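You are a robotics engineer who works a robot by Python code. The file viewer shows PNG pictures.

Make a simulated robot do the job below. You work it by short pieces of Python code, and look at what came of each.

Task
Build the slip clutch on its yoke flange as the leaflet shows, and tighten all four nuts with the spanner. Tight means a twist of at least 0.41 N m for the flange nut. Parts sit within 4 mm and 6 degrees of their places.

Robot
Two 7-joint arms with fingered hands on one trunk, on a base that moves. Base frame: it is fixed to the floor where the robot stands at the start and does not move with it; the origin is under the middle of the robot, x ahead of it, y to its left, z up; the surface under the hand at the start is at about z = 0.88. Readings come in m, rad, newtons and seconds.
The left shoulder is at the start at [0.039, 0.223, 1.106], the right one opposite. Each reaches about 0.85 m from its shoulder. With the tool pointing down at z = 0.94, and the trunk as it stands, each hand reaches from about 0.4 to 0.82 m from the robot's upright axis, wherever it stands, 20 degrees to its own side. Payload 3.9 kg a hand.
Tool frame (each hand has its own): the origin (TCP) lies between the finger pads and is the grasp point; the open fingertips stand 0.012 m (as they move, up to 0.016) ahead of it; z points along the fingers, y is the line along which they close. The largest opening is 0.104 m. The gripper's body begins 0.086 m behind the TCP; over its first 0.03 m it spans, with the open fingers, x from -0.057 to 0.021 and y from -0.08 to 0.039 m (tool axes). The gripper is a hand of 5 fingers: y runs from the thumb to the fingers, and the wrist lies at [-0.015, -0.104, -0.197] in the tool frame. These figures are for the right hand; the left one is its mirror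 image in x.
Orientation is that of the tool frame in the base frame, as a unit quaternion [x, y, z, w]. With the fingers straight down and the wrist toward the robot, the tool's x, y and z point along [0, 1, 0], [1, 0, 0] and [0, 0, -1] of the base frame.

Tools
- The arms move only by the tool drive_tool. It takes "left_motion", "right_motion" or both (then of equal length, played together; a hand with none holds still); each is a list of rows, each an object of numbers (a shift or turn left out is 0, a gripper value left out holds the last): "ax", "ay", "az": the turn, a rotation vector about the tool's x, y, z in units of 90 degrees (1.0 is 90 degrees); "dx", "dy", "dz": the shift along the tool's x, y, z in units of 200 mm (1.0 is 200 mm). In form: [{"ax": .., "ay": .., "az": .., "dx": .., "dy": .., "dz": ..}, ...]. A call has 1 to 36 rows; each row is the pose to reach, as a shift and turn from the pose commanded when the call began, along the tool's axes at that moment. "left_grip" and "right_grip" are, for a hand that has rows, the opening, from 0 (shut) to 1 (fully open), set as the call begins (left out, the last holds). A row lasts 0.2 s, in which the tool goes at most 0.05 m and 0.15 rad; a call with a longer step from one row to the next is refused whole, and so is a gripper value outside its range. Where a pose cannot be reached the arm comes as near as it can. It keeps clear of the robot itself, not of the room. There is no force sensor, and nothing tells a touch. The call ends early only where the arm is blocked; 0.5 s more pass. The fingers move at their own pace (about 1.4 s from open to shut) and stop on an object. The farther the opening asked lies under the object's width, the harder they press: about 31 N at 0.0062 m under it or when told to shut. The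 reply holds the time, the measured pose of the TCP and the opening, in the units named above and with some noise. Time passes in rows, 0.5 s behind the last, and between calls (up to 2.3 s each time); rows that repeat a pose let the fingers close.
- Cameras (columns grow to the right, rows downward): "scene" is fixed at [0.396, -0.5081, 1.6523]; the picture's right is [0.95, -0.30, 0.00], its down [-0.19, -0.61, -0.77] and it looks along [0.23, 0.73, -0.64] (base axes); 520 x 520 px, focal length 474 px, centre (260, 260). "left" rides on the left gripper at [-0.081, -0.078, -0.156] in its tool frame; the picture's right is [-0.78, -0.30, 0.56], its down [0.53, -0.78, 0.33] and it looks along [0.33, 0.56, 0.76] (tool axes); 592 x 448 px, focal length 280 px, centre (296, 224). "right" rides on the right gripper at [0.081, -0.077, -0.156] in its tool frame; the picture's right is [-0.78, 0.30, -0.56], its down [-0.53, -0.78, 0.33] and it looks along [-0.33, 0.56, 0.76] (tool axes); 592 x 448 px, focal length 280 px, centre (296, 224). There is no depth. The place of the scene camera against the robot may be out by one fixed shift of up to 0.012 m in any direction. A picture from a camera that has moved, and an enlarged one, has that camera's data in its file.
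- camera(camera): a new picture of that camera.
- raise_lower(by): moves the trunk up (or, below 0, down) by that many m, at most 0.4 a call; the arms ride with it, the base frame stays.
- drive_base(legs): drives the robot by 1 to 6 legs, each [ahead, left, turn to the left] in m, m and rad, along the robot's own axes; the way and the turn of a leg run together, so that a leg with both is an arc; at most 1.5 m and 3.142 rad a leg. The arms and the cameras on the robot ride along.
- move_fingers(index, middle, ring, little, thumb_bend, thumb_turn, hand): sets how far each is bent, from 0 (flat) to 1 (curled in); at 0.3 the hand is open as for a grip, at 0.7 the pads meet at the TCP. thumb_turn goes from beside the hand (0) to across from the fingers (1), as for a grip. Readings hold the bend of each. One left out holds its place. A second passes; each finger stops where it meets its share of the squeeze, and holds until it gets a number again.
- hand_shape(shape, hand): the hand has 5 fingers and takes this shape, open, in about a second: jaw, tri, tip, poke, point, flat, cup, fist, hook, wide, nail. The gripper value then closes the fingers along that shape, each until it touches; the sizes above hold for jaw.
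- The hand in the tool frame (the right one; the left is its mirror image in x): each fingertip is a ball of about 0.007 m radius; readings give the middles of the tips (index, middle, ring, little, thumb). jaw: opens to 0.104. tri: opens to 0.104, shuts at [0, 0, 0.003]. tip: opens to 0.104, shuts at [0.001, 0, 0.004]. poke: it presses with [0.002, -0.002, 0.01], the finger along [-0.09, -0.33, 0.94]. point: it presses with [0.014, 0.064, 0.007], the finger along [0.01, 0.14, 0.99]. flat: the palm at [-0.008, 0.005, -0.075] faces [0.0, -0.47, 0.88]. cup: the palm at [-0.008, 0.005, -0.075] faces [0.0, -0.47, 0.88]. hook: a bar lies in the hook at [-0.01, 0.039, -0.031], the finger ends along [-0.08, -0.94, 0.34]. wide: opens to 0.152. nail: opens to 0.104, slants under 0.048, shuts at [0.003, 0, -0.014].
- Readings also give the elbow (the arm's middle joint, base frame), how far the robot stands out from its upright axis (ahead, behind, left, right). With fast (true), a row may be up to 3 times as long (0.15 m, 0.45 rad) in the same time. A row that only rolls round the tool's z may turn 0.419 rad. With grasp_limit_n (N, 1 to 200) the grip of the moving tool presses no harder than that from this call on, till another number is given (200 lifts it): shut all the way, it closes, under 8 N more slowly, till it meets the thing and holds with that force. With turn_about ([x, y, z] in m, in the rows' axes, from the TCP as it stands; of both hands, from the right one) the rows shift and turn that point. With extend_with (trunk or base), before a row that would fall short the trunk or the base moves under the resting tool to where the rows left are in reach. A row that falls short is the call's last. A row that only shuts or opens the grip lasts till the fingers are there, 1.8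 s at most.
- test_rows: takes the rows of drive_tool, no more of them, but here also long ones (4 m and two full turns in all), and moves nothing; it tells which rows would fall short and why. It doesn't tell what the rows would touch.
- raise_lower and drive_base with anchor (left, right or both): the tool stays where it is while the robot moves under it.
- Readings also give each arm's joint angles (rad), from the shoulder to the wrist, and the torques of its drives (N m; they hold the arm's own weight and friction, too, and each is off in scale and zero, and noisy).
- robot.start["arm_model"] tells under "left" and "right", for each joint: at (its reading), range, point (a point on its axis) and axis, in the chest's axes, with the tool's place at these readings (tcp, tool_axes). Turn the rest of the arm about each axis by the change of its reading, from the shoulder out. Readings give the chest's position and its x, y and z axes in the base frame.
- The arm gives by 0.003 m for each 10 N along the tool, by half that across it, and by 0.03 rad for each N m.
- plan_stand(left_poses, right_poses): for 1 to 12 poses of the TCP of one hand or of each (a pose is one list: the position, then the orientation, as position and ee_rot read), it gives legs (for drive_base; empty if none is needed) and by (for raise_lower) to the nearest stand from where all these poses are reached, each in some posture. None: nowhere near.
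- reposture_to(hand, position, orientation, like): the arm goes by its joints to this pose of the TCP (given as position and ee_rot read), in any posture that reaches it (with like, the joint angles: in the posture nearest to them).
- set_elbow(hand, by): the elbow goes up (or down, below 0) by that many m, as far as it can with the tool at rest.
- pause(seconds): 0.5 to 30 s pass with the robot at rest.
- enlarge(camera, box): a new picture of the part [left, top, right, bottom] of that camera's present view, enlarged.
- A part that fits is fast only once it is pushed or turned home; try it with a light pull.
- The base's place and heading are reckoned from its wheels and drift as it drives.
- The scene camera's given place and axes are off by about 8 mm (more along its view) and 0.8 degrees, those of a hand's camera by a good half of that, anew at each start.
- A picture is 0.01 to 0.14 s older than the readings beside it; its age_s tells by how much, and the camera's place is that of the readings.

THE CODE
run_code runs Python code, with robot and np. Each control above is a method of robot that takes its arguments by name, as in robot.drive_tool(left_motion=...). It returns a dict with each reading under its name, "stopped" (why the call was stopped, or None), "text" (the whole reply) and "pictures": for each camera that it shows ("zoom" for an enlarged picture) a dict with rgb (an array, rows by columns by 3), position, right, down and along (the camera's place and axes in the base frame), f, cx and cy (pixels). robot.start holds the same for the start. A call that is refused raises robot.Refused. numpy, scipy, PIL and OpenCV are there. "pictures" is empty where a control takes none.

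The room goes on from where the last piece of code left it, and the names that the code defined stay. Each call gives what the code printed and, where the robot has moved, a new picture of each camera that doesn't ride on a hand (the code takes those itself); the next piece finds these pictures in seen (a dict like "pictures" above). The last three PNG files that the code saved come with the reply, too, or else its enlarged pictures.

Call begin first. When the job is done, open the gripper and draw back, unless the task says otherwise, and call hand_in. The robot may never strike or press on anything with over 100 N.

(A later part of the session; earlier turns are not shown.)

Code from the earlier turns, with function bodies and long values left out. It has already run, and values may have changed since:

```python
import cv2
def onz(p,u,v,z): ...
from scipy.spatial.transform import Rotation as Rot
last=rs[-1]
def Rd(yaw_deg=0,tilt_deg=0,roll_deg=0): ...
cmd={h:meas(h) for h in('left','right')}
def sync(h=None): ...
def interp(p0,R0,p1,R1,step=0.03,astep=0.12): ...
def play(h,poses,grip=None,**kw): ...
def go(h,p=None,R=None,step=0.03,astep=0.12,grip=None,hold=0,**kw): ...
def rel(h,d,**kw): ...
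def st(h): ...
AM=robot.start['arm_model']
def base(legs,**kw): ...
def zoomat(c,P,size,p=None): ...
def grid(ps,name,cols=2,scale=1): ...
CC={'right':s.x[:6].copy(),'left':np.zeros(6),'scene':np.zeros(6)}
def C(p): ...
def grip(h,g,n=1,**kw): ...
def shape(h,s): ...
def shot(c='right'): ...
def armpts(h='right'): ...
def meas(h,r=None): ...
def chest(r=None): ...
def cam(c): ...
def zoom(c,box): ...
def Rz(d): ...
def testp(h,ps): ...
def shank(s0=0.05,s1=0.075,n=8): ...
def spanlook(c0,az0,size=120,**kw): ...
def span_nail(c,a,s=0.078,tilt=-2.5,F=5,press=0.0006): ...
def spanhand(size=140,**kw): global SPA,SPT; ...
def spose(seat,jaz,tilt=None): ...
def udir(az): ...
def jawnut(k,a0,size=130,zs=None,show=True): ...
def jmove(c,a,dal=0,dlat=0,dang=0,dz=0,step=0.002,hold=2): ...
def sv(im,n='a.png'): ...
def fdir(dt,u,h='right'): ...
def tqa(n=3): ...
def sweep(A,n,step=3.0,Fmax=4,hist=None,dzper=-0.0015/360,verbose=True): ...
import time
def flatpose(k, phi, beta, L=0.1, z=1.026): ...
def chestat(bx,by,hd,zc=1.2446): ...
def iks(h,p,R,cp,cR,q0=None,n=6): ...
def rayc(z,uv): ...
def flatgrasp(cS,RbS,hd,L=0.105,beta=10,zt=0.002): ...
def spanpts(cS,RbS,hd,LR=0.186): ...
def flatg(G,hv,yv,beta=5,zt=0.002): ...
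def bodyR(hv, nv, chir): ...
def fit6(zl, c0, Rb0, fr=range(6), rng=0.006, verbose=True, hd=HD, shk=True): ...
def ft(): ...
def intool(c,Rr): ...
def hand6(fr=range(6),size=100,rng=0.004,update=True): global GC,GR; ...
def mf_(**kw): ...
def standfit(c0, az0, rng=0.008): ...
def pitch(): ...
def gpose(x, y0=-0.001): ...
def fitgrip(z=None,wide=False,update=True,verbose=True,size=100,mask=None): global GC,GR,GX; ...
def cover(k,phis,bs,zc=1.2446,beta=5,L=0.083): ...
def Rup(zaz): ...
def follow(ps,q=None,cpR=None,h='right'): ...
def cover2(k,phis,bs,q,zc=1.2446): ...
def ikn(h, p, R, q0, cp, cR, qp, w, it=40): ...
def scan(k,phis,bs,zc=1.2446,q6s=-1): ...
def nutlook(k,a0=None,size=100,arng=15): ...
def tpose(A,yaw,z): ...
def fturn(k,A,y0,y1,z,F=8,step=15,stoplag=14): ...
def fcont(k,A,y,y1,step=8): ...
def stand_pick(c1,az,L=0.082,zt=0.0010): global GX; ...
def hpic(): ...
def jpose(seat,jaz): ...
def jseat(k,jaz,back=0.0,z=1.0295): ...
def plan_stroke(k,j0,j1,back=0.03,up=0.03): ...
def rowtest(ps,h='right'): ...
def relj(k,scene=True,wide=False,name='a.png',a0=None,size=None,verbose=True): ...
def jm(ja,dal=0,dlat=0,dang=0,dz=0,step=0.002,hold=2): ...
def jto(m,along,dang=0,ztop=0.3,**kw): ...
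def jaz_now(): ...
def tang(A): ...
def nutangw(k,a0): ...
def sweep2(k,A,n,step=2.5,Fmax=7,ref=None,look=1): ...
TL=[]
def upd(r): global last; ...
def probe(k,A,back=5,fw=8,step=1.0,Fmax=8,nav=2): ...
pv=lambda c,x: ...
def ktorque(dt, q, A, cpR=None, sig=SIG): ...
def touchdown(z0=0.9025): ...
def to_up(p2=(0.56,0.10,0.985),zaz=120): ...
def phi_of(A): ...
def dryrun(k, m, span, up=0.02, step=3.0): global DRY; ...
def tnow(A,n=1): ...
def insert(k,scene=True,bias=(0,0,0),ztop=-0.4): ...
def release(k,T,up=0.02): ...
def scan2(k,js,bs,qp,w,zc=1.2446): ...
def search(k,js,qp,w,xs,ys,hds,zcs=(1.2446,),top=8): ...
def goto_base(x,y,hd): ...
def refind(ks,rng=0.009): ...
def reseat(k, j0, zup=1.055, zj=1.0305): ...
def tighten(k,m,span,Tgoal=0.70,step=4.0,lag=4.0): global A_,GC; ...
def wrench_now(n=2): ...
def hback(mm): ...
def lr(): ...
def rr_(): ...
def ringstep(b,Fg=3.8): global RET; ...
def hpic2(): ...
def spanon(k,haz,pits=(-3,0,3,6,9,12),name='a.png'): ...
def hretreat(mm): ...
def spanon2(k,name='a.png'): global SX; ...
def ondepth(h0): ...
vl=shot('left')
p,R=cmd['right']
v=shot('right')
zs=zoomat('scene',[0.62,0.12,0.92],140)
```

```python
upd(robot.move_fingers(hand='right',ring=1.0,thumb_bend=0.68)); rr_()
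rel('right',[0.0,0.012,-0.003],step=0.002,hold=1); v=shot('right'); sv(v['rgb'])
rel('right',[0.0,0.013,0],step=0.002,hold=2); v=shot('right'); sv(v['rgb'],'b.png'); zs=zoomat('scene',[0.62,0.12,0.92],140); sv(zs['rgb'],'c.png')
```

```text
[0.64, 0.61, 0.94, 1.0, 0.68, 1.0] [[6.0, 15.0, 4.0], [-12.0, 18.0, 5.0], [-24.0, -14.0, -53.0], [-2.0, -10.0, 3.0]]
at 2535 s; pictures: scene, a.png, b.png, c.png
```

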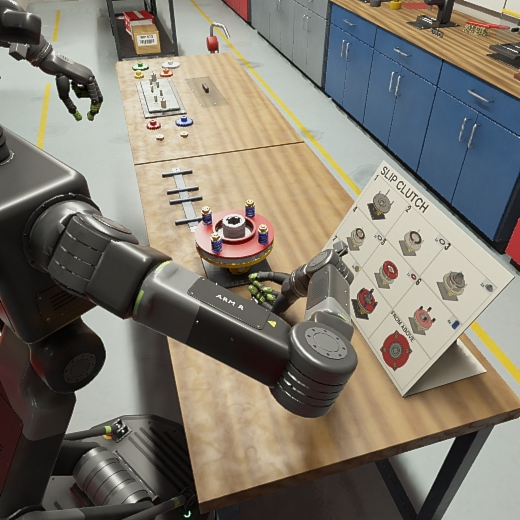

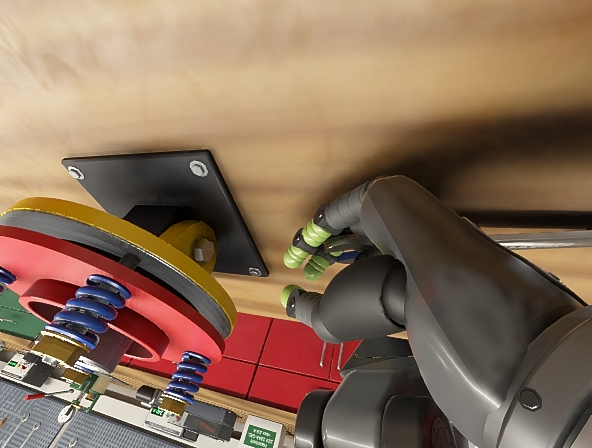

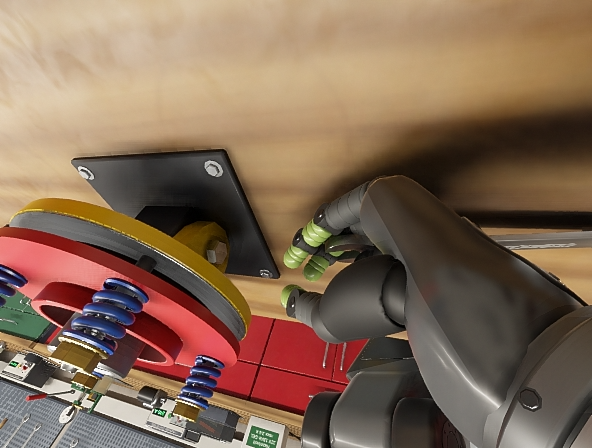

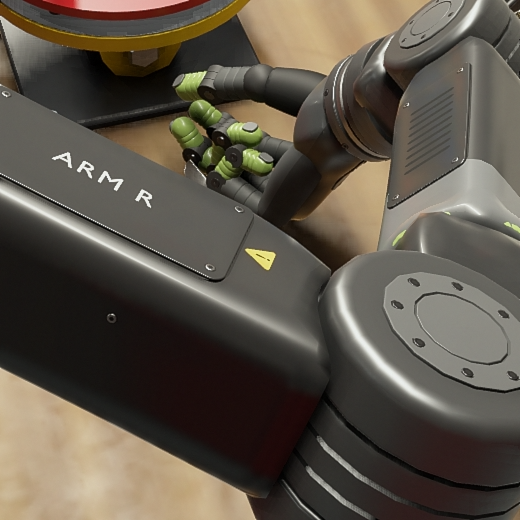

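```python
r=upd(robot.set_elbow(hand='right',by=0.14)); print(last['right_elbow']); st('right')
zs=zoomat('scene',[0.62,0.12,0.91],130); sv(zs['rgb'],'c.png')
z=zoom('right',[280,190,420,296]); sv(z['rgb'])
```

```text
[0.6148, -0.133, 1.2757]
right p [0.6117 0.2205 0.9414] err mm [ 1.7  0.5 -0.6] deg [-0.05 -0.27 -0.04] w 0.0116 q [ 1.88  1.01 -2.58  1.78  2.81 -0.72  1.14] t 2537.8
at 2538 s; pictures: scene, c.png, a.png
```

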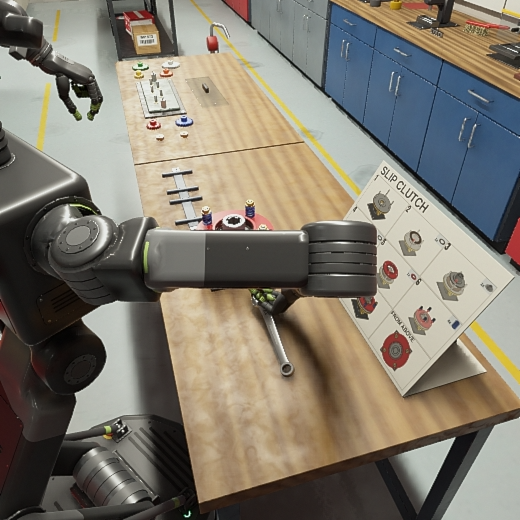

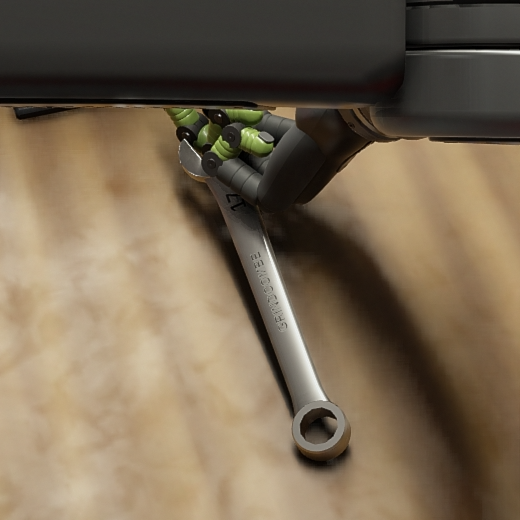

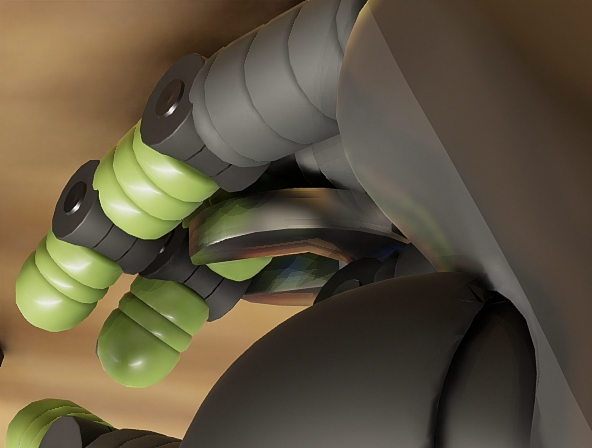

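```python
upd(robot.set_elbow(hand='right',by=-0.05))
FP=np.array([-0.011,0.026,-0.016])
def Rtilt(zaz,pitch): return Rup(zaz)@Rot.from_euler('x',-pitch,degrees=True).as_matrix()
print(Rtilt(170,30).round(2))
p,R=cmd['right']; P=p+R@FP; print(P)
def gofp(P,R,**kw):
    p0,R0=cmd['right']; P0=p0+R0@FP; ps=interp(P0,R0,np.array(P),R,kw.get('step',0.004),kw.get('astep',0.04)); ps=[(a-b@FP,b) for a,b in ps]; print(testp('right',ps)); return play('right',ps+[ps[-1]]*2)
gofp([0.60,0.16,0.925],Rtilt(150,15)); gofp([0.60,0.16,0.925],Rtilt(165,35)); st('right'); print(last['right_elbow'])
zs=zoomat('scene',[0.61,0.09,0.91],130); sv(zs['rgb'],'c.png'); z=zoom('right',[240,150,440,301]); sv(z['rgb'])
```

```text
[[ 0.17  0.49 -0.85]
 [ 0.98 -0.09  0.15]
 [ 0.   -0.87 -0.5 ]]
[0.6139 0.1991 0.9175]
every row is in reach
every row is in reach
right p [0.5759 0.1782 0.9376] err mm [0.1 0.3 0.5] deg [ 0.1  -0.13 -0.27] w 0.0116 q [ 1.76  1.03 -2.14  1.96  1.84 -1.13  1.55] t 2544.7
[0.6167, -0.1335, 1.2609]
at 2545 s; pictures: scene, c.png, a.png
```

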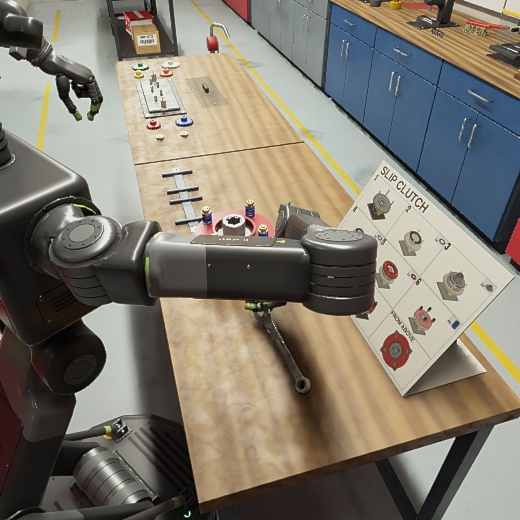

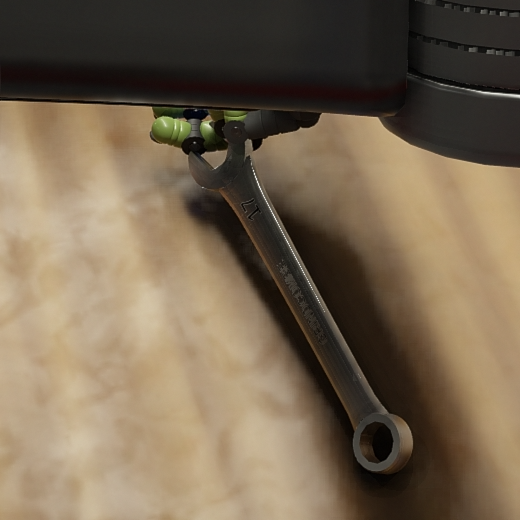

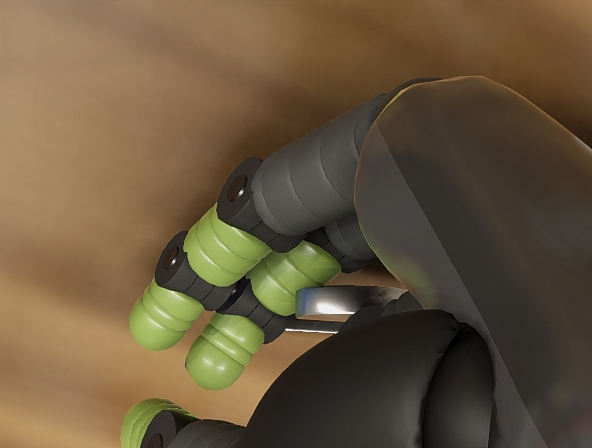

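```python
gofp([0.60,0.16,0.913],Rtilt(172,45),step=0.002,astep=0.03)
zs=zoomat('scene',[0.61,0.09,0.91],130); sv(zs['rgb'],'b.png')
gofp([0.60,0.158,0.908],Rtilt(178,62),step=0.002,astep=0.03); st('right'); p,R=meas('right'); print((p+np.array(last['right_fingertips'])@R.T).round(3))
zs=zoomat('scene',[0.61,0.09,0.91],130); sv(zs['rgb'],'c.png'); z=zoom('right',[240,150,440,301]); sv(z['rgb'])
```

```text
every row is in reach
every row is in reach
right p [0.5706 0.1714 0.9051] err mm [ 0.7  1.3 -1. ] deg [ 0.08 -0.09 -0.02] w 0.0116 q [ 1.74  0.98 -2.16  2.26  1.17 -1.21  1.92] t 2550.8
[[0.582 0.177 0.895]
 [0.581 0.159 0.894]
 [0.586 0.144 0.966]
 [0.599 0.133 0.971]
 [0.56  0.17  0.908]]
at 2551 s; pictures: scene, b.png, c.png, a.png
```

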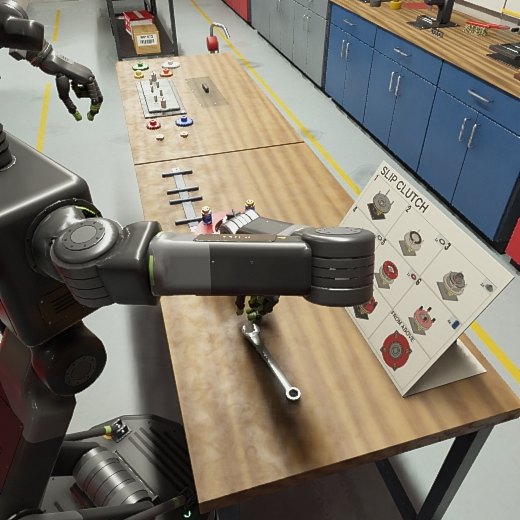

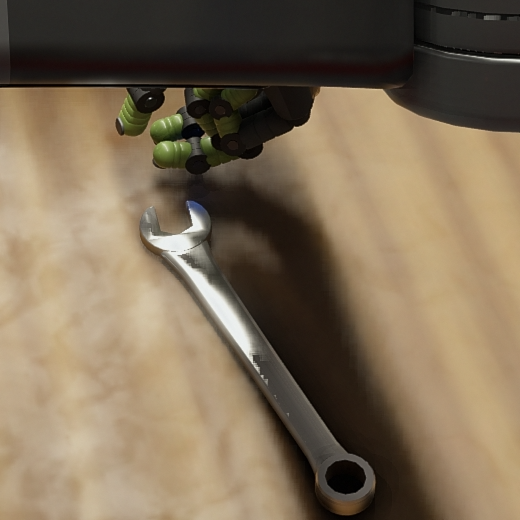

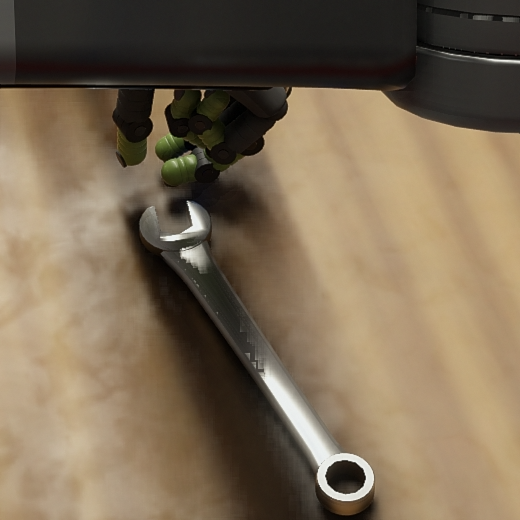

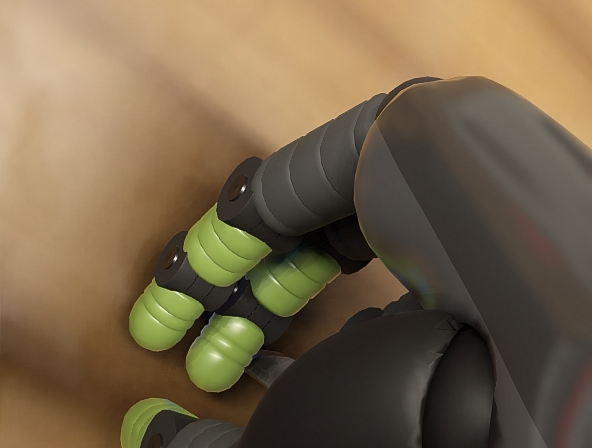

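```python
rel('right',[0,0,0.03],step=0.01); p,R=cmd['right']
go('right',[0.60,0.08,1.02],Rd(20,0),step=0.02,astep=0.1,hold=1); st('right'); print(last['right_elbow'])
def alltips(h='right'): print(last[h+'_bend'],(np.array(last[h+'_fingertips'])*1000).round(0).astype(int).tolist(),last[h+'_width'])
grip('right',0.5,1,grasp_limit_n=30); shape('right','hook'); alltips(); ims=[shot('right')['rgb']]
for g in (0.7,0.4,0.2,0.0):
    grip('right',g,3); print(g,end=' '); alltips(); ims.append(shot('right')['rgb'])
sv(np.vstack([np.hstack([ims[0],ims[2]]),np.hstack(ims[3:5])]))
p,R=meas('right'); zs=zoomat('scene',p+[0,0,0.06],90); sv(zs['rgb'],'b.png')
```

```text
right p [0.5856 0.1248 0.9779] err mm [-14.4  44.8 -42.1] deg [ -2.06  13.1  -10.48] w 0.0116 q [ 1.93  1.25 -2.16  2.51  1.   -1.35  1.7 ] t 2553.0
[0.5728, -0.1963, 1.2692]
[0.57, 0.49, 0.57, 0.61, 0.74, 0.15] [[7, 34, -15], [-10, 39, -8], [-28, 32, -15], [-48, 26, -28], [50, 49, -42]] 0.0399
0.7 [0.75, 0.73, 0.74, 0.77, 0.34, 0.14] [[7, 18, -26], [-10, 20, -21], [-27, 15, -25], [-45, 9, -39], [49, 49, -41]] 0.0274
0.4 [0.84, 0.82, 0.82, 0.84, 0.77, 0.13] [[8, 9, -37], [-10, 10, -33], [-26, 7, -38], [-44, 3, -49], [48, 49, -42]] 0.0163
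0.2 [0.9, 0.88, 0.88, 0.9, 0.77, 0.13] [[7, 4, -45], [-10, 4, -42], [-28, 1, -46], [-44, -1, -57], [48, 49, -42]] 0.0079
0.0 [1.0, 1.0, 0.99, 0.95, 0.8, 0.13] [[7, 1, -59], [-10, 2, -58], [-28, 0, -61], [-44, -1, -62], [39, 53, -43]] 0.0006
at 2562 s; pictures: scene, a.png, b.png
```

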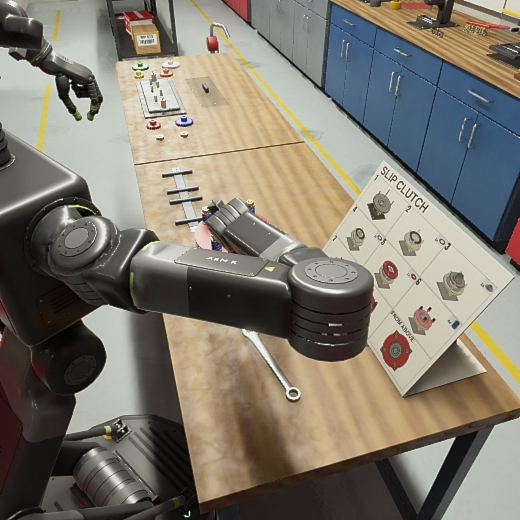

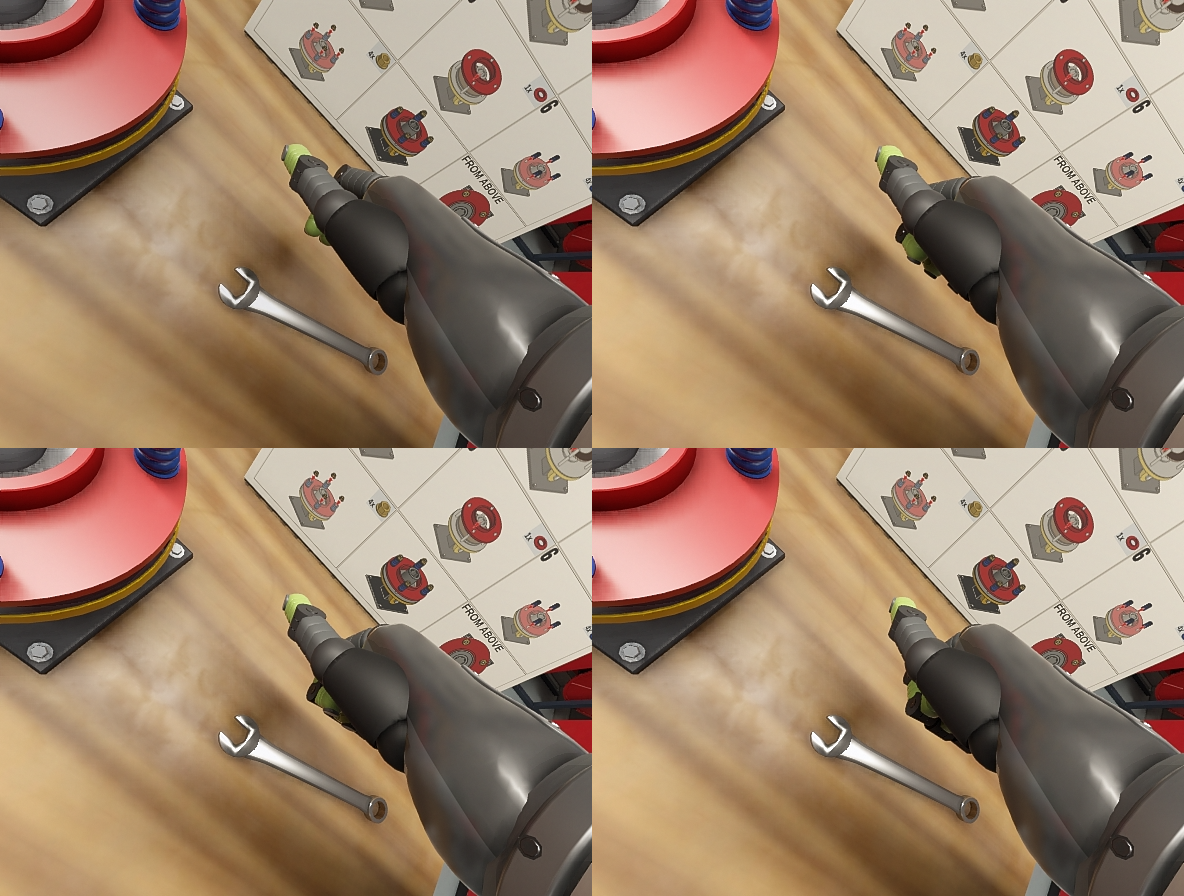

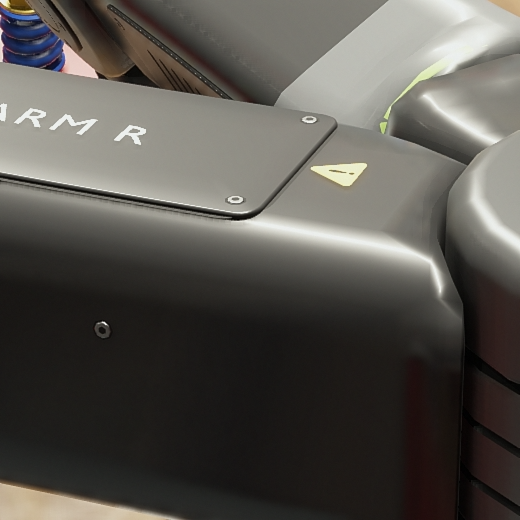

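```python
sync('right'); shape('right','tri'); grip('right',0.3,1,grasp_limit_n=7)
GX=np.array([82,1,-1,4,7.]); GC,GR=gpose(GX)
t0_=time.time()
def js_(p0,p1): return list(np.linspace(p0,p1,5)+194.6)
for k,p0,p1,qp,w,ys,hds in (('B',85,15,[0.8,0.5,-0.6,1.6,2.4,1.2,1.4],[.2,.1,.2,0,0.5,0.3,.3],(0.45,0.55,0.65,0.75,0.85),(-20,0,20,40,60)),
                  ('B',85,15,[0.8,0.5,-0.6,1.6,-0.6,-1.2,-1.8],[.2,.1,.2,0,0.5,0.3,.3],(0.45,0.55,0.65,0.75,0.85),(-40,-20,0,20,40)),
                  ('B',85,15,[1.5,0.8,-2.0,1.6,2.4,1.0,2.0],[.2,.1,.4,0,0.5,0.3,.3],(0.55,0.65,0.75,0.85),(-40,-20,0,20))):
    print(k,qp); search(k,js_(p0,p1),qp,w,(0.0,0.08,0.16,0.22),ys,hds,zcs=(1.2446,1.27,1.12),top=6); print(time.time()-t0_)
```

```text
B [0.8, 0.5, -0.6, 1.6, 2.4, 1.2, 1.4]
    0.03 0.0 0.45 60 1.27 [0.2 0.3 0.3 2.  2.7 1.8 0.7] [1.1 0.5 0.2 0.5 2.5 1.8 1.7]
    -0.93 0.0 0.55 40 1.2446 [0.4 0.2 0.1 2.  2.8 1.7 0.6] [ 1.4  0.3 -0.   0.   2.5  1.6  1.8]
    -0.93 0.0 0.55 40 1.27 [0.3 0.2 0.1 1.9 2.8 1.7 0.6] [ 1.4  0.3 -0.   0.   2.5  1.6  1.8]
    -0.93 0.08 0.55 20 1.2446 [ 0.4  0.  -0.3  1.9  2.7  1.8  0.6] [ 1.4 -0.1 -0.1  0.   2.5  1.7  1.8]
    -0.93 0.08 0.55 20 1.27 [ 0.4  0.  -0.4  1.9  2.7  1.7  0.7] [ 1.4 -0.1 -0.1  0.   2.5  1.7  1.9]
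    -0.94 0.0 0.45 40 1.2446 [ 0.5  0.1 -0.1  1.7  2.6  1.7  0.7] [ 1.4  0.2 -0.   0.1  2.5  1.7  1.9]
11.870197534561157
B [0.8, 0.5, -0.6, 1.6, -0.6, -1.2, -1.8]
    0.27 0.08 0.85 20 1.27 [-0.1  0.7  0.3  2.1  0.3 -1.4 -2.6] [ 0.9  0.4 -0.   0.9 -0.5 -1.7 -1.8]
    0.24 0.16 0.85 0 1.27 [ 0.3  0.9 -0.4  2.2  0.4 -1.4 -2.3] [ 0.9  0.1 -0.2  0.9 -0.6 -1.7 -1.8]
    0.24 0.0 0.75 40 1.27 [-0.1  0.5  0.6  2.1  0.1 -1.5 -2.7] [ 0.9  0.6  0.1  0.7 -0.5 -1.7 -1.7]
    0.19 0.16 0.85 0 1.2446 [ 0.2  0.6 -0.2  2.2  0.3 -1.5 -2.6] [ 1.   0.1 -0.2  1.  -0.6 -1.8 -1.9]
    0.19 0.22 0.85 -20 1.2446 [ 0.4  0.4 -0.5  2.1  0.3 -1.5 -2.7] [ 1.  -0.2 -0.4  0.8 -0.6 -1.7 -1.9]
    0.19 0.22 0.85 -20 1.27 [ 0.5  0.5 -0.6  2.1  0.3 -1.4 -2.6] [ 1.  -0.2 -0.4  0.8 -0.6 -1.6 -1.8]
24.856624841690063
B [1.5, 0.8, -2.0, 1.6, 2.4, 1.0, 2.0]
    -0.99 0.0 0.55 -40 1.2446 [ 1.  -0.4 -1.   0.7  2.9  1.2  0.7] [ 1.  -0.4 -1.   0.7  2.9  1.2  0.7]
    -0.99 0.0 0.55 -40 1.27 [ 1.  -0.4 -1.   0.7  2.9  1.2  0.7] [ 1.  -0.4 -1.   0.7  2.9  1.2  0.7]
    -0.99 0.0 0.55 -40 1.12 [ 1.2 -0.4 -0.8  0.9  2.9  1.5  0.6] [ 1.2 -0.4 -0.8  0.9  2.9  1.5  0.6]
    -0.99 0.0 0.55 -20 1.2446 [ 1.1 -0.4 -1.   0.8  2.9  1.2  0.9] [ 1.1 -0.4 -1.   0.8  2.9  1.2  0.9]
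    -0.99 0.0 0.55 -20 1.27 [ 1.  -0.4 -1.   0.8  2.9  1.2  0.9] [ 1.  -0.4 -1.   0.8  2.9  1.2  0.9]
    -0.99 0.0 0.55 -20 1.12 [ 1.2 -0.4 -0.8  0.9  2.9  1.5  0.7] [ 1.2 -0.4 -0.8  0.9  2.9  1.5  0.7]
30.390633821487427
at 2565 s; pictures: scene
```

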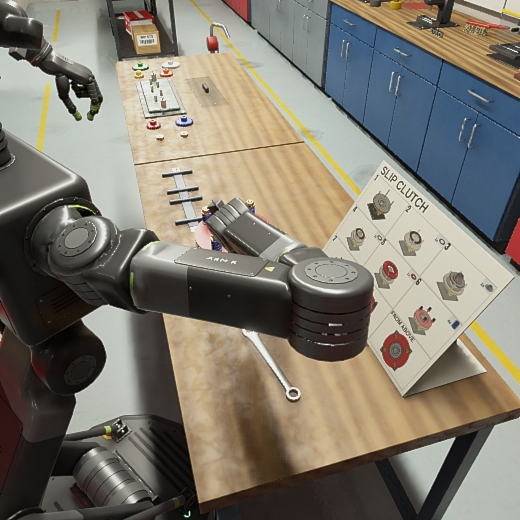

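```python
import inspect
names=[k for k,v in globals().items() if inspect.isfunction(v)]
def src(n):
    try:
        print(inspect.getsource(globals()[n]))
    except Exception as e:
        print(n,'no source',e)
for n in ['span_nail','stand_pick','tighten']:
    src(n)
print(last['text'] if 'text' in last else last)
print(robot.start.keys())
```

```text
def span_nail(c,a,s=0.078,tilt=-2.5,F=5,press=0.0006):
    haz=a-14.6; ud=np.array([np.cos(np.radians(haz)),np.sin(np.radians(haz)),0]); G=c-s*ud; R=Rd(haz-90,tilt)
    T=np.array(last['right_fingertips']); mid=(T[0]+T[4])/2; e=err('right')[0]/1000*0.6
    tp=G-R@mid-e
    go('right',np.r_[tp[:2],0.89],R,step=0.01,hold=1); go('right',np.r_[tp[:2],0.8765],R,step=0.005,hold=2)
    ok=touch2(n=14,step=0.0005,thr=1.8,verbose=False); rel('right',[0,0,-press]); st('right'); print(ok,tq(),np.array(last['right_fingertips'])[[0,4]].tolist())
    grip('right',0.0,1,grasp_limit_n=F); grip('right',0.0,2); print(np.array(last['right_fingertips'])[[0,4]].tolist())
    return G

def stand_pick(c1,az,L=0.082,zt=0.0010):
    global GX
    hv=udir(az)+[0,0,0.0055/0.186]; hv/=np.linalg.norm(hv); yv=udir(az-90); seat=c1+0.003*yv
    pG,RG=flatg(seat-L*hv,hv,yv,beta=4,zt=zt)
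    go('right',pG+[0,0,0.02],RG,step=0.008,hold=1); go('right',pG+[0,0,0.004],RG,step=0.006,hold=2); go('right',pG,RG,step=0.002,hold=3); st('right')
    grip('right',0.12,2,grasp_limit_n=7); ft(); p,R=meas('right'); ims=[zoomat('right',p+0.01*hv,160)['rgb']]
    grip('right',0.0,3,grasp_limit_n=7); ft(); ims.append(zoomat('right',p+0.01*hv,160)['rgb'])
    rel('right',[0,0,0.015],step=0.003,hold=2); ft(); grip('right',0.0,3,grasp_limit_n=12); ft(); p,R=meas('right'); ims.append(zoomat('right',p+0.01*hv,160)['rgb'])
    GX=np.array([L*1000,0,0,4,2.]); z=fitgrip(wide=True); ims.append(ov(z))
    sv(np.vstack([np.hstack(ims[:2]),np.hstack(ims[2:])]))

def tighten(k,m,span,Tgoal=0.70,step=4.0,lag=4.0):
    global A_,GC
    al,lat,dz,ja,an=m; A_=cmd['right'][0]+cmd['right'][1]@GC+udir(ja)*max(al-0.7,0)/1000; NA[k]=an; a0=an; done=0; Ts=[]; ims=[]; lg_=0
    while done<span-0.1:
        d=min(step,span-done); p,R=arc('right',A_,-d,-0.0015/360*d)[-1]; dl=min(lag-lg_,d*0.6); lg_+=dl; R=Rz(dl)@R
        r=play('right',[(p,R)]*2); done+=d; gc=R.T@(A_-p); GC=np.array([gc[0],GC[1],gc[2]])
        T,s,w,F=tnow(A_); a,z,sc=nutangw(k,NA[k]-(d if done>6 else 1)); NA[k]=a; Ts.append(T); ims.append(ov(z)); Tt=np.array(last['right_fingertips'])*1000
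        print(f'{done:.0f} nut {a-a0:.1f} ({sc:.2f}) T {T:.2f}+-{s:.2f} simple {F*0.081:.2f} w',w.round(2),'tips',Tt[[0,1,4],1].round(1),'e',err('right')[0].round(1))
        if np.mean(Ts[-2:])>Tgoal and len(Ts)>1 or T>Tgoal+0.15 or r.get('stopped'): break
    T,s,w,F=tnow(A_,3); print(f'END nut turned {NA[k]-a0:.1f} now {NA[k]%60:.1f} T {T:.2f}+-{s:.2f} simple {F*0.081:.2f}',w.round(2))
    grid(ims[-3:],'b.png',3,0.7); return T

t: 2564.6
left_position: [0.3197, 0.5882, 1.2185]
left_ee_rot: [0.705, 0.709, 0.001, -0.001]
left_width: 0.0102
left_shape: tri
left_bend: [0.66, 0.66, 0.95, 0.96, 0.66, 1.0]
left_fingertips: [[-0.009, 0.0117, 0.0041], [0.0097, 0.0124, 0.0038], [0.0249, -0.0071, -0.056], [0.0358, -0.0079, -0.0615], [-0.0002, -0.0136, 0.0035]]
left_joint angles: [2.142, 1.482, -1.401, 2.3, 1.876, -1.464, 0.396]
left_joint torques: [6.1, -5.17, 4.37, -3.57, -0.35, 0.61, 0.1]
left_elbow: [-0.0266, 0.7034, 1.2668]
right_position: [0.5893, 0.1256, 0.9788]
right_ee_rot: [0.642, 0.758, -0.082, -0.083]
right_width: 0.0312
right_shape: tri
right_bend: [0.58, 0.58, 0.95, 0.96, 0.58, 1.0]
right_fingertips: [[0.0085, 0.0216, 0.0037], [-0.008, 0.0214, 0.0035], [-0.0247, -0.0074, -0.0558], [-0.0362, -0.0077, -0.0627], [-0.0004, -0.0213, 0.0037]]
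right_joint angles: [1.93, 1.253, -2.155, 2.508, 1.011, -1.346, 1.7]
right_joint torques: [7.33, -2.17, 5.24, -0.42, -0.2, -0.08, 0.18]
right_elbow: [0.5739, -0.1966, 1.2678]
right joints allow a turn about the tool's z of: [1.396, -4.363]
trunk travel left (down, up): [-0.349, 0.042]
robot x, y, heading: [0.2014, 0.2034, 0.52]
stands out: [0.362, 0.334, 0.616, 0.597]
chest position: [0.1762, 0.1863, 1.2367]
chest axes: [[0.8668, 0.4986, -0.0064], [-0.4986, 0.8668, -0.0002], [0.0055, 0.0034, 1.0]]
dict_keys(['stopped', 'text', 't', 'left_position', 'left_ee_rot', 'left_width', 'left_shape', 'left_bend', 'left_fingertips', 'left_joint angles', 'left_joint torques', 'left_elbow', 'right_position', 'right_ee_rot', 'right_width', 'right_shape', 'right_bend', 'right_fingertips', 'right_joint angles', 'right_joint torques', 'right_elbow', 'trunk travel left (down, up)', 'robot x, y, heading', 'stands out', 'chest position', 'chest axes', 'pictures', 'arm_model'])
at 2565 s; pictures: none, as the robot has not moved
```

```python
s=cam('scene'); r=shot('right'); l=shot('left')
sv(cv2.resize(np.array(s['rgb']).astype(np.uint8),None,fx=1.6,fy=1.6,interpolation=cv2.INTER_CUBIC),'a.png'); grid([r,l],'b.png',2)
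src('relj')
```

```text
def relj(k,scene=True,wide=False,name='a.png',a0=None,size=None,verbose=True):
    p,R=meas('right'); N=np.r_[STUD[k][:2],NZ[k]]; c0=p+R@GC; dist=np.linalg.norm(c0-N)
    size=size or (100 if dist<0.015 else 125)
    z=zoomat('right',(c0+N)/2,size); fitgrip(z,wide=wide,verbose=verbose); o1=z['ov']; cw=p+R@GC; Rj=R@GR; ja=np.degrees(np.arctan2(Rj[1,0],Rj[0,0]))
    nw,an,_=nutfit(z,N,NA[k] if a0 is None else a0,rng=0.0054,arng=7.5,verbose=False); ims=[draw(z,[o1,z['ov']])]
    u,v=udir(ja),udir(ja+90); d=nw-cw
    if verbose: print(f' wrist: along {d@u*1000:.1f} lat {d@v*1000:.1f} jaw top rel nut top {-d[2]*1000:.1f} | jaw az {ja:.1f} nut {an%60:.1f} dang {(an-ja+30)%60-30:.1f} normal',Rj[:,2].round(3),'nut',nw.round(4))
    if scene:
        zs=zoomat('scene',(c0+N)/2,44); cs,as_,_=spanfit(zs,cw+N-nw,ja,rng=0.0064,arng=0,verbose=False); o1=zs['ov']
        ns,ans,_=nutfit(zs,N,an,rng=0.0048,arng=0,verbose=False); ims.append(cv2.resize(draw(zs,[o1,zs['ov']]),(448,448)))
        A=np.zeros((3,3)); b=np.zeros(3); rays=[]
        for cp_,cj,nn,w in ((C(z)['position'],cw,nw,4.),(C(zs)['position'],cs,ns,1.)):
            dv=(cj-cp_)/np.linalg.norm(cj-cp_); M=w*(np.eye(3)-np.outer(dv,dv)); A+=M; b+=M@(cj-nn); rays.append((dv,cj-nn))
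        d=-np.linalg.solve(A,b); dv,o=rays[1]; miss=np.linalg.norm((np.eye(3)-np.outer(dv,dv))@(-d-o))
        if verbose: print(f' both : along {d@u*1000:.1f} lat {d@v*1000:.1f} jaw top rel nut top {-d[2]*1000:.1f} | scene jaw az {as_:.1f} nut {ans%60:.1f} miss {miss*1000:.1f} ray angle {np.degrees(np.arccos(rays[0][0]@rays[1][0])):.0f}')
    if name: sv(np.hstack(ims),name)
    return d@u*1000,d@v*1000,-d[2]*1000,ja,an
at 2565 s; pictures: a.png, b.png
```

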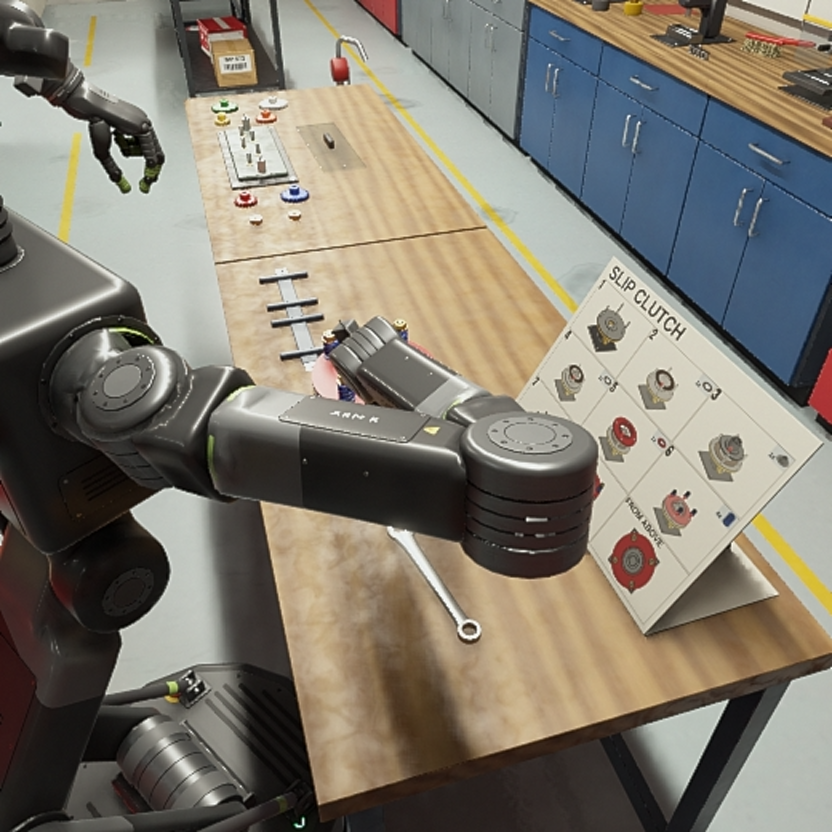

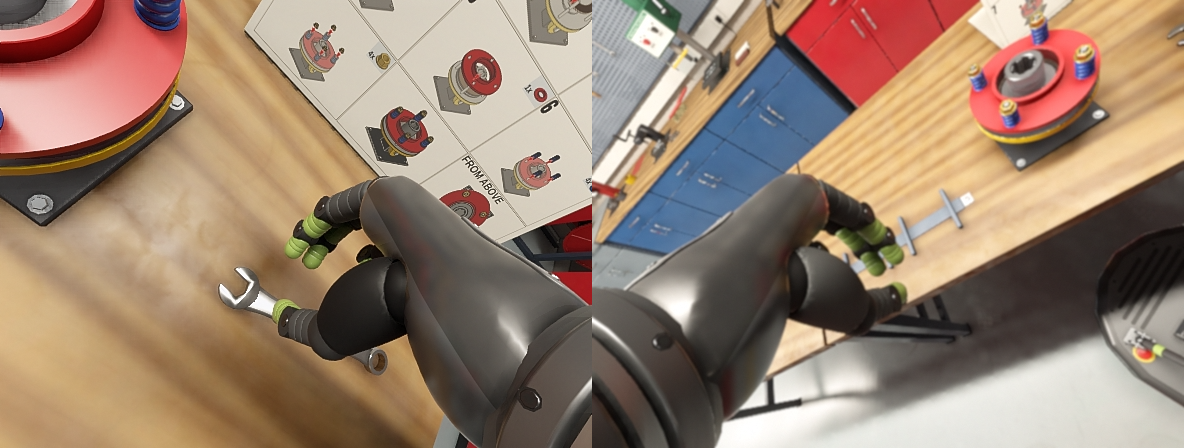

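```python
ZB=0.882
def h5(P0,th,s,LL=0.022,LR=0.082,beta=4,zt=0.001,back=0.0,tilt=-2.5):
    # ring centre P0 (flat), heading th, slope s ; returns left and right tool poses
    u=udir(th); piv=np.r_[P0[:2],ZB]-0.0135*u; sr=np.radians(s); hv=np.cos(sr)*u+[0,0,np.sin(sr)]; n=-np.sin(sr)*u+[0,0,np.cos(sr)]
    mid=lambda L: piv+(0.1995-L)*hv+0.003*n
    RL=np.column_stack([hv,udir(th-90),-n])@Rot.from_euler('x',tilt,degrees=True).as_matrix(); pL=mid(LL)-0.011*n
    pR,RR=flatg(mid(LR),hv,-n,beta=beta,zt=zt); return (pL,RL),(pR-back*RR[:,2],RR)
lo,hi=np.array(AM['right']['range']).T
def marg(q): m=np.minimum(q-lo,hi-q); m[3]=min(m[3],(q[3]-0.3)*0.7); return m.min()
qL=np.array([1.0,0.6,-0.3,1.6,1.2,-1.0,0.3]); 
print([ (round(t,0),q.round(2)) for t,q,_,_ in TL[::max(1,len(TL)//25)]])
```

```text
[(2175.0, array([ 1.09,  0.84, -1.22,  1.76,  1.99, -1.14,  2.06])), (2183.0, array([ 1.07,  0.88, -1.23,  1.86,  1.9 , -1.01,  2.22])), (2191.0, array([ 0.98,  0.87, -1.21,  2.13,  1.32, -0.83,  3.  ])), (2209.0, array([ 1.11,  0.71, -1.12,  1.5 ,  2.05, -1.49,  1.79])), (2219.0, array([ 1.03,  0.89, -1.19,  2.05,  1.61, -0.89,  2.67])), (2242.0, array([ 1.17,  0.88, -1.54,  1.95,  0.56, -1.37,  1.74])), (2262.0, array([ 1.26,  0.6 , -1.17,  1.19,  2.05, -1.86,  1.35])), (2276.0, array([ 1.15,  0.75, -1.17,  1.59,  2.02, -1.43,  1.81])), (2292.0, array([ 1.23,  0.54, -1.2 ,  1.14,  2.  , -1.81,  1.32])), (2302.0, array([ 1.07,  0.86, -1.19,  1.84,  1.86, -1.1 ,  2.15])), (2325.0, array([ 1.23,  0.81, -1.19,  1.26,  2.05, -1.9 ,  1.24])), (2336.0, array([ 1.02,  1.22, -1.11,  1.96,  2.06, -1.18,  1.95])), (2350.0, array([ 1.06,  1.14, -1.16,  1.71,  2.13, -1.46,  1.58])), (2361.0, array([ 0.95,  1.29, -1.22,  2.27,  1.57, -0.74,  2.67])), (2381.0, array([ 1.17,  0.87, -1.19,  1.34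,  2.06, -1.78,  1.27])), (2390.0, array([ 0.92,  1.31, -1.17,  2.21,  1.74, -0.78,  2.42])), (2408.0, array([ 1.19,  0.79, -1.2 ,  1.2 ,  2.05, -1.89,  1.19])), (2420.0, array([ 1.07,  1.06, -1.16,  1.64,  2.14, -1.48,  1.56])), (2436.0, array([ 1.07,  1.06, -1.16,  1.64,  2.14, -1.48,  1.55])), (2455.0, array([ 1.07,  1.06, -1.16,  1.64,  2.14, -1.48,  1.55])), (2469.0, array([ 1.07,  1.07, -1.16,  1.64,  2.14, -1.48,  1.56])), (2480.0, array([ 1.08,  1.05, -1.16,  1.61,  2.14, -1.52,  1.53])), (2494.0, array([ 1.09,  1.03, -1.16,  1.57,  2.14, -1.56,  1.51])), (2507.0, array([ 1.13,  1.  , -1.15,  1.54,  2.15, -1.63,  1.5 ])), (2520.0, array([ 1.16,  0.9 , -1.16,  1.39,  2.11, -1.77,  1.37])), (2551.0, array([ 1.74,  0.98, -2.16,  2.26,  1.17, -1.21,  1.92]))]
at 2565 s; pictures: none, as the robot has not moved
```

```python
def chain(h,ps,q0,cp,cR,qp,w=np.array([1,1,1,.3,.3,.3,.1])):
    q=np.array(q0,float); Q=[]
    for p,R in ps:
        q,ok=ikn(h,p,R,q,cp,cR,qp,w,it=50); Q.append(q)
        if not ok: return -1,np.array(Q)
    return min(marg(q) for q in Q),np.array(Q)
qR0=np.array([1.07,0.86,-1.19,1.84,1.86,-1.1,2.15]); qL0=np.array([1.0,0.7,-1.1,1.8,1.2,-1.2,0.3])
out=[]
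for th,P0 in ((25,(0.47,-0.02)),(40,(0.48,-0.04)),(55,(0.50,-0.04))):
  for bx in (-0.08,0.0,0.08):
    for by in (-0.1,0.0,0.1):
      for hd in (-15,0,15):
        cp,cR=chestat(bx,by,hd)
        Lp=[(np.array([0.573,0.095,0.875]),Rd(14,-2.5))]+[h5(P0,th,s)[0] for s in (0,25,50)]
        Rp=[h5(P0,th,50,back=0.06)[1],h5(P0,th,50)[1],(np.array([0.54,0.0,1.0]),Rup(th+90))]
        mL,QL=chain('left',Lp,qL0,cp,cR,qL0); mR,QR=chain('right',Rp,qR0,cp,cR,qR0)
        out.append((min(mL,mR),mL,mR,th,bx,by,hd,QL[-1].round(1),QR[min(1,len(QR)-1)].round(1)))
out.sort(key=lambda t:-t[0])
for o in out[:14]: print(round(o[1],2),round(o[2],2),*o[3:])
```

```text
0.46 0.49 25 0.08 -0.1 15 [ 1.   0.5 -1.2  2.   0.4 -1.  -0.3] [ 0.8  0.8 -1.3  1.7  2.  -0.3  1.1]
0.42 0.45 25 0.08 0.0 0 [ 0.9  0.5 -1.2  2.1  0.2 -1.3 -0. ] [ 0.9  0.7 -1.3  1.5  2.3 -0.6  0.8]
0.51 0.41 40 0.08 -0.1 15 [ 1.   0.4 -1.2  2.   0.2 -1.3 -0. ] [ 0.9  0.7 -1.3  1.5  2.3 -0.7  0.7]
0.43 0.36 40 0.08 0.0 0 [ 1.   0.4 -1.3  2.   0.  -1.6  0.2] [ 1.   0.6 -1.2  1.3  2.4 -1.   0.6]
0.48 0.31 55 0.08 -0.1 15 [ 1.   0.3 -1.3  2.   0.1 -1.5  0.2] [ 1.   0.5 -1.2  1.1  2.4 -1.1  0.6]
0.31 0.32 40 0.08 -0.1 0 [ 0.9  0.7 -1.2  2.2  0.1 -1.4  0.1] [ 1.   0.4 -1.3  1.2  2.3 -0.9  0.7]
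0.31 0.59 25 0.08 -0.1 0 [ 0.9  0.8 -1.2  2.2  0.3 -1.1 -0.1] [ 0.9  0.5 -1.3  1.5  2.  -0.5  1. ]
0.4 0.3 25 0.08 0.1 0 [ 1.   0.2 -1.3  1.9  0.1 -1.4  0. ] [ 0.9  0.9 -1.3  1.5  2.5 -0.8  0.6]
0.3 0.35 25 0.08 0.1 -15 [ 1.   0.4 -1.3  2.1  0.1 -1.5  0.2] [ 1.   0.5 -1.3  1.2  2.3 -1.   0.6]
0.51 0.27 40 0.08 0.0 15 [ 1.   0.1 -1.3  1.9  0.1 -1.4  0.1] [ 0.9  1.  -1.3  1.5  2.5 -0.8  0.5]
0.37 0.26 55 0.08 0.0 15 [ 1.   0.  -1.4  1.8 -0.  -1.6  0.2] [ 0.9  0.8 -1.2  1.2  2.5 -1.2  0.5]
0.38 0.25 40 0.08 0.1 0 [ 1.   0.1 -1.3  1.8 -0.  -1.6  0.2] [ 0.9  0.7 -1.2  1.2  2.5 -1.2  0.5]
0.23 0.38 25 0.08 0.0 -15 [ 0.9  0.8 -1.2  2.3  0.1 -1.4  0.2] [ 1.   0.3 -1.3  1.3  2.2 -0.8  0.8]
0.32 0.22 25 0.0 0.0 0 [ 1.   0.4 -1.2  1.8  0.3 -1.1 -0.1] [ 1.   0.5 -1.2  1.1  2.4 -0.8  0.7]
at 2565 s; pictures: none, as the robot has not moved
```

```python
sync(); print(testp('right',interp(*cmd['right'],cmd['right'][0]+[0.01,0,0.07],cmd['right'][1])))
rel('right',[0.01,0,0.07]); st('right')
lg=goto_base(0.08,0.0,0); print(lg); base(lg); st('right'); st('left')
```

```text
every row is in reach
right p [0.5951 0.1235 1.0478] err mm [-1.  -1.2 -0.5] deg [ 0.16  0.01 -0.02] w 0.0309 q [ 2.09  1.29 -2.    2.49  1.29 -1.47  1.57] t 2565.7
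[[-0.20641866845028273, -0.11619317241220431, 0.0], [0, 0, -0.52]]
base [ 0.0771 -0.0036  0.025 ]
right p [ 0.3868 -0.2588  1.0464] err mm [0. 0. 0.] deg [0. 0. 0.] w 0.0309 q [ 2.09  1.29 -2.    2.49  1.29 -1.46  1.57] t 2568.8
left p [0.3651 0.2831 1.2193] err mm [0. 0. 0.] deg [0. 0. 0.] w 0.0102 q [ 2.14  1.48 -1.4   2.3   1.88 -1.47  0.4 ] t 2568.8
at 2569 s; pictures: scene
```

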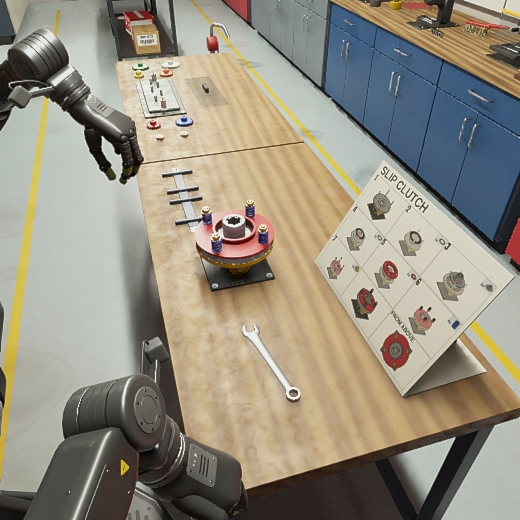

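```python
TH=35.; P0=np.array([0.48,-0.03]); UP=np.array([0,0,0.08])
(pL,RL),(pR,RR)=h5(P0,TH,50,back=0.09)
print(pL,pR)
cp,cR=chest(); qr,ok=ikn('right',pR+UP,RR,qR0,cp,cR,qR0,np.array([1,1,1,.3,.3,.3,.1])); ql,ok2=ikn('left',pL+UP,RL,qL0,cp,cR,qL0,np.array([1,1,1,.3,.3,.3,.1])); print(qr.round(2),ok,ql.round(2),ok2)
print(testp('right',interp(*cmd['right'],pR+UP,RR)))
print(testp('left',interp(*cmd['left'],pL+UP,RL)))
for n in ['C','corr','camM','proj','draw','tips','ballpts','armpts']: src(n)
```

```text
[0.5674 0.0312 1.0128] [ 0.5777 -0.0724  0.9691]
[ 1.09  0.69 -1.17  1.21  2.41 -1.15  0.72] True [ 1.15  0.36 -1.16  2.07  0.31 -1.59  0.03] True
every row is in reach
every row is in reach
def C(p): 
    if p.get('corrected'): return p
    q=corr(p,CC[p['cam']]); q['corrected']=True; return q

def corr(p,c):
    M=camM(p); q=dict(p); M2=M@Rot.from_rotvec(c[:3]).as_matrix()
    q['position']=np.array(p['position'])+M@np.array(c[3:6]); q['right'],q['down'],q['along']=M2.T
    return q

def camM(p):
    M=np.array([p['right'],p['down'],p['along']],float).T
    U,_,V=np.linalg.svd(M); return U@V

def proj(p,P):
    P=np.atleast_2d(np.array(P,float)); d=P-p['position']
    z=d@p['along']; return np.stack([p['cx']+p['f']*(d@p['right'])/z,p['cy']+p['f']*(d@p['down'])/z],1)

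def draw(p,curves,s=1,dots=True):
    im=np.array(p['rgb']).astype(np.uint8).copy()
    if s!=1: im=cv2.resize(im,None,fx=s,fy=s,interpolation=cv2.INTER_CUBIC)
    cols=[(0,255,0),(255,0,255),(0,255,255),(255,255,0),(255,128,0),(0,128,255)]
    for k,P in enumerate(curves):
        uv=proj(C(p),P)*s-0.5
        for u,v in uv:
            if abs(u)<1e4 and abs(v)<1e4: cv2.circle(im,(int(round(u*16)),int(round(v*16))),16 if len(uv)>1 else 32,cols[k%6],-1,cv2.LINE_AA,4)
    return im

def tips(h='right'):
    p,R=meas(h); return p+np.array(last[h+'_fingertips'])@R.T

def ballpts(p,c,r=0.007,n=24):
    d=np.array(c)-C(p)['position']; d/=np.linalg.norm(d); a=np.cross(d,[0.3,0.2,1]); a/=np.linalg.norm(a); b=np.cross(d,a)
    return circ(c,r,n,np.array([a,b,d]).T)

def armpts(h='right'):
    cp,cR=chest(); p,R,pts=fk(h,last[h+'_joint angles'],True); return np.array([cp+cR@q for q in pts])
at 2569 s; pictures: scene
```

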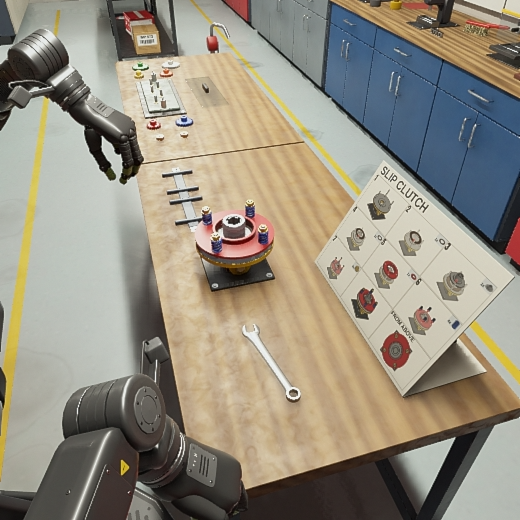

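```python
go('right',pR+UP,RR,step=0.025,astep=0.1,hold=1); st('right')
shape('left','nail'); grip('left',0.19,2)
go('left',pL+UP,RL,step=0.025,astep=0.1,hold=1); st('left'); print(last['left_fingertips'])
(pL,RL),(pR2,RR)=h5(P0,TH,50)
print(testp('right',interp(*cmd['right'],pR2+UP,RR,step=0.01)))
grid([shot('right'),shot('left')],'b.png',2); print(CC)
```

```text
right p [ 0.5801 -0.0706  1.0497] err mm [2.4 1.8 0.6] deg [ 0.13 -0.12 -0.09] w 0.0309 q [ 1.24  0.72 -1.45  1.21  2.64 -1.07  0.6 ] t 2573.1
left p [0.5706 0.028  1.0921] err mm [ 3.2 -3.2 -0.7] deg [-0.11  0.07  0.13] w 0.0203 q [ 1.78  0.39 -1.82  2.06  0.57 -1.31  0.62] t 2581.2
[[-0.0029, 0.0176, -0.0141], [0.0091, -0.0045, -0.0465], [0.0253, -0.0061, -0.0545], [0.0358, -0.0079, -0.0615], [-0.0029, -0.0183, -0.015]]
every row is in reach
{'right': array([-0.0025, -0.0018,  0.0062, -0.0002, -0.0036, -0.0003]), 'left': array([-0.0093,  0.0061,  0.0062, -0.0005, -0.0033, -0.0063]), 'scene': array([ 0.0112, -0.0005, -0.    , -0.0006,  0.0213, -0.0257])}
at 2581 s; pictures: scene, b.png
```

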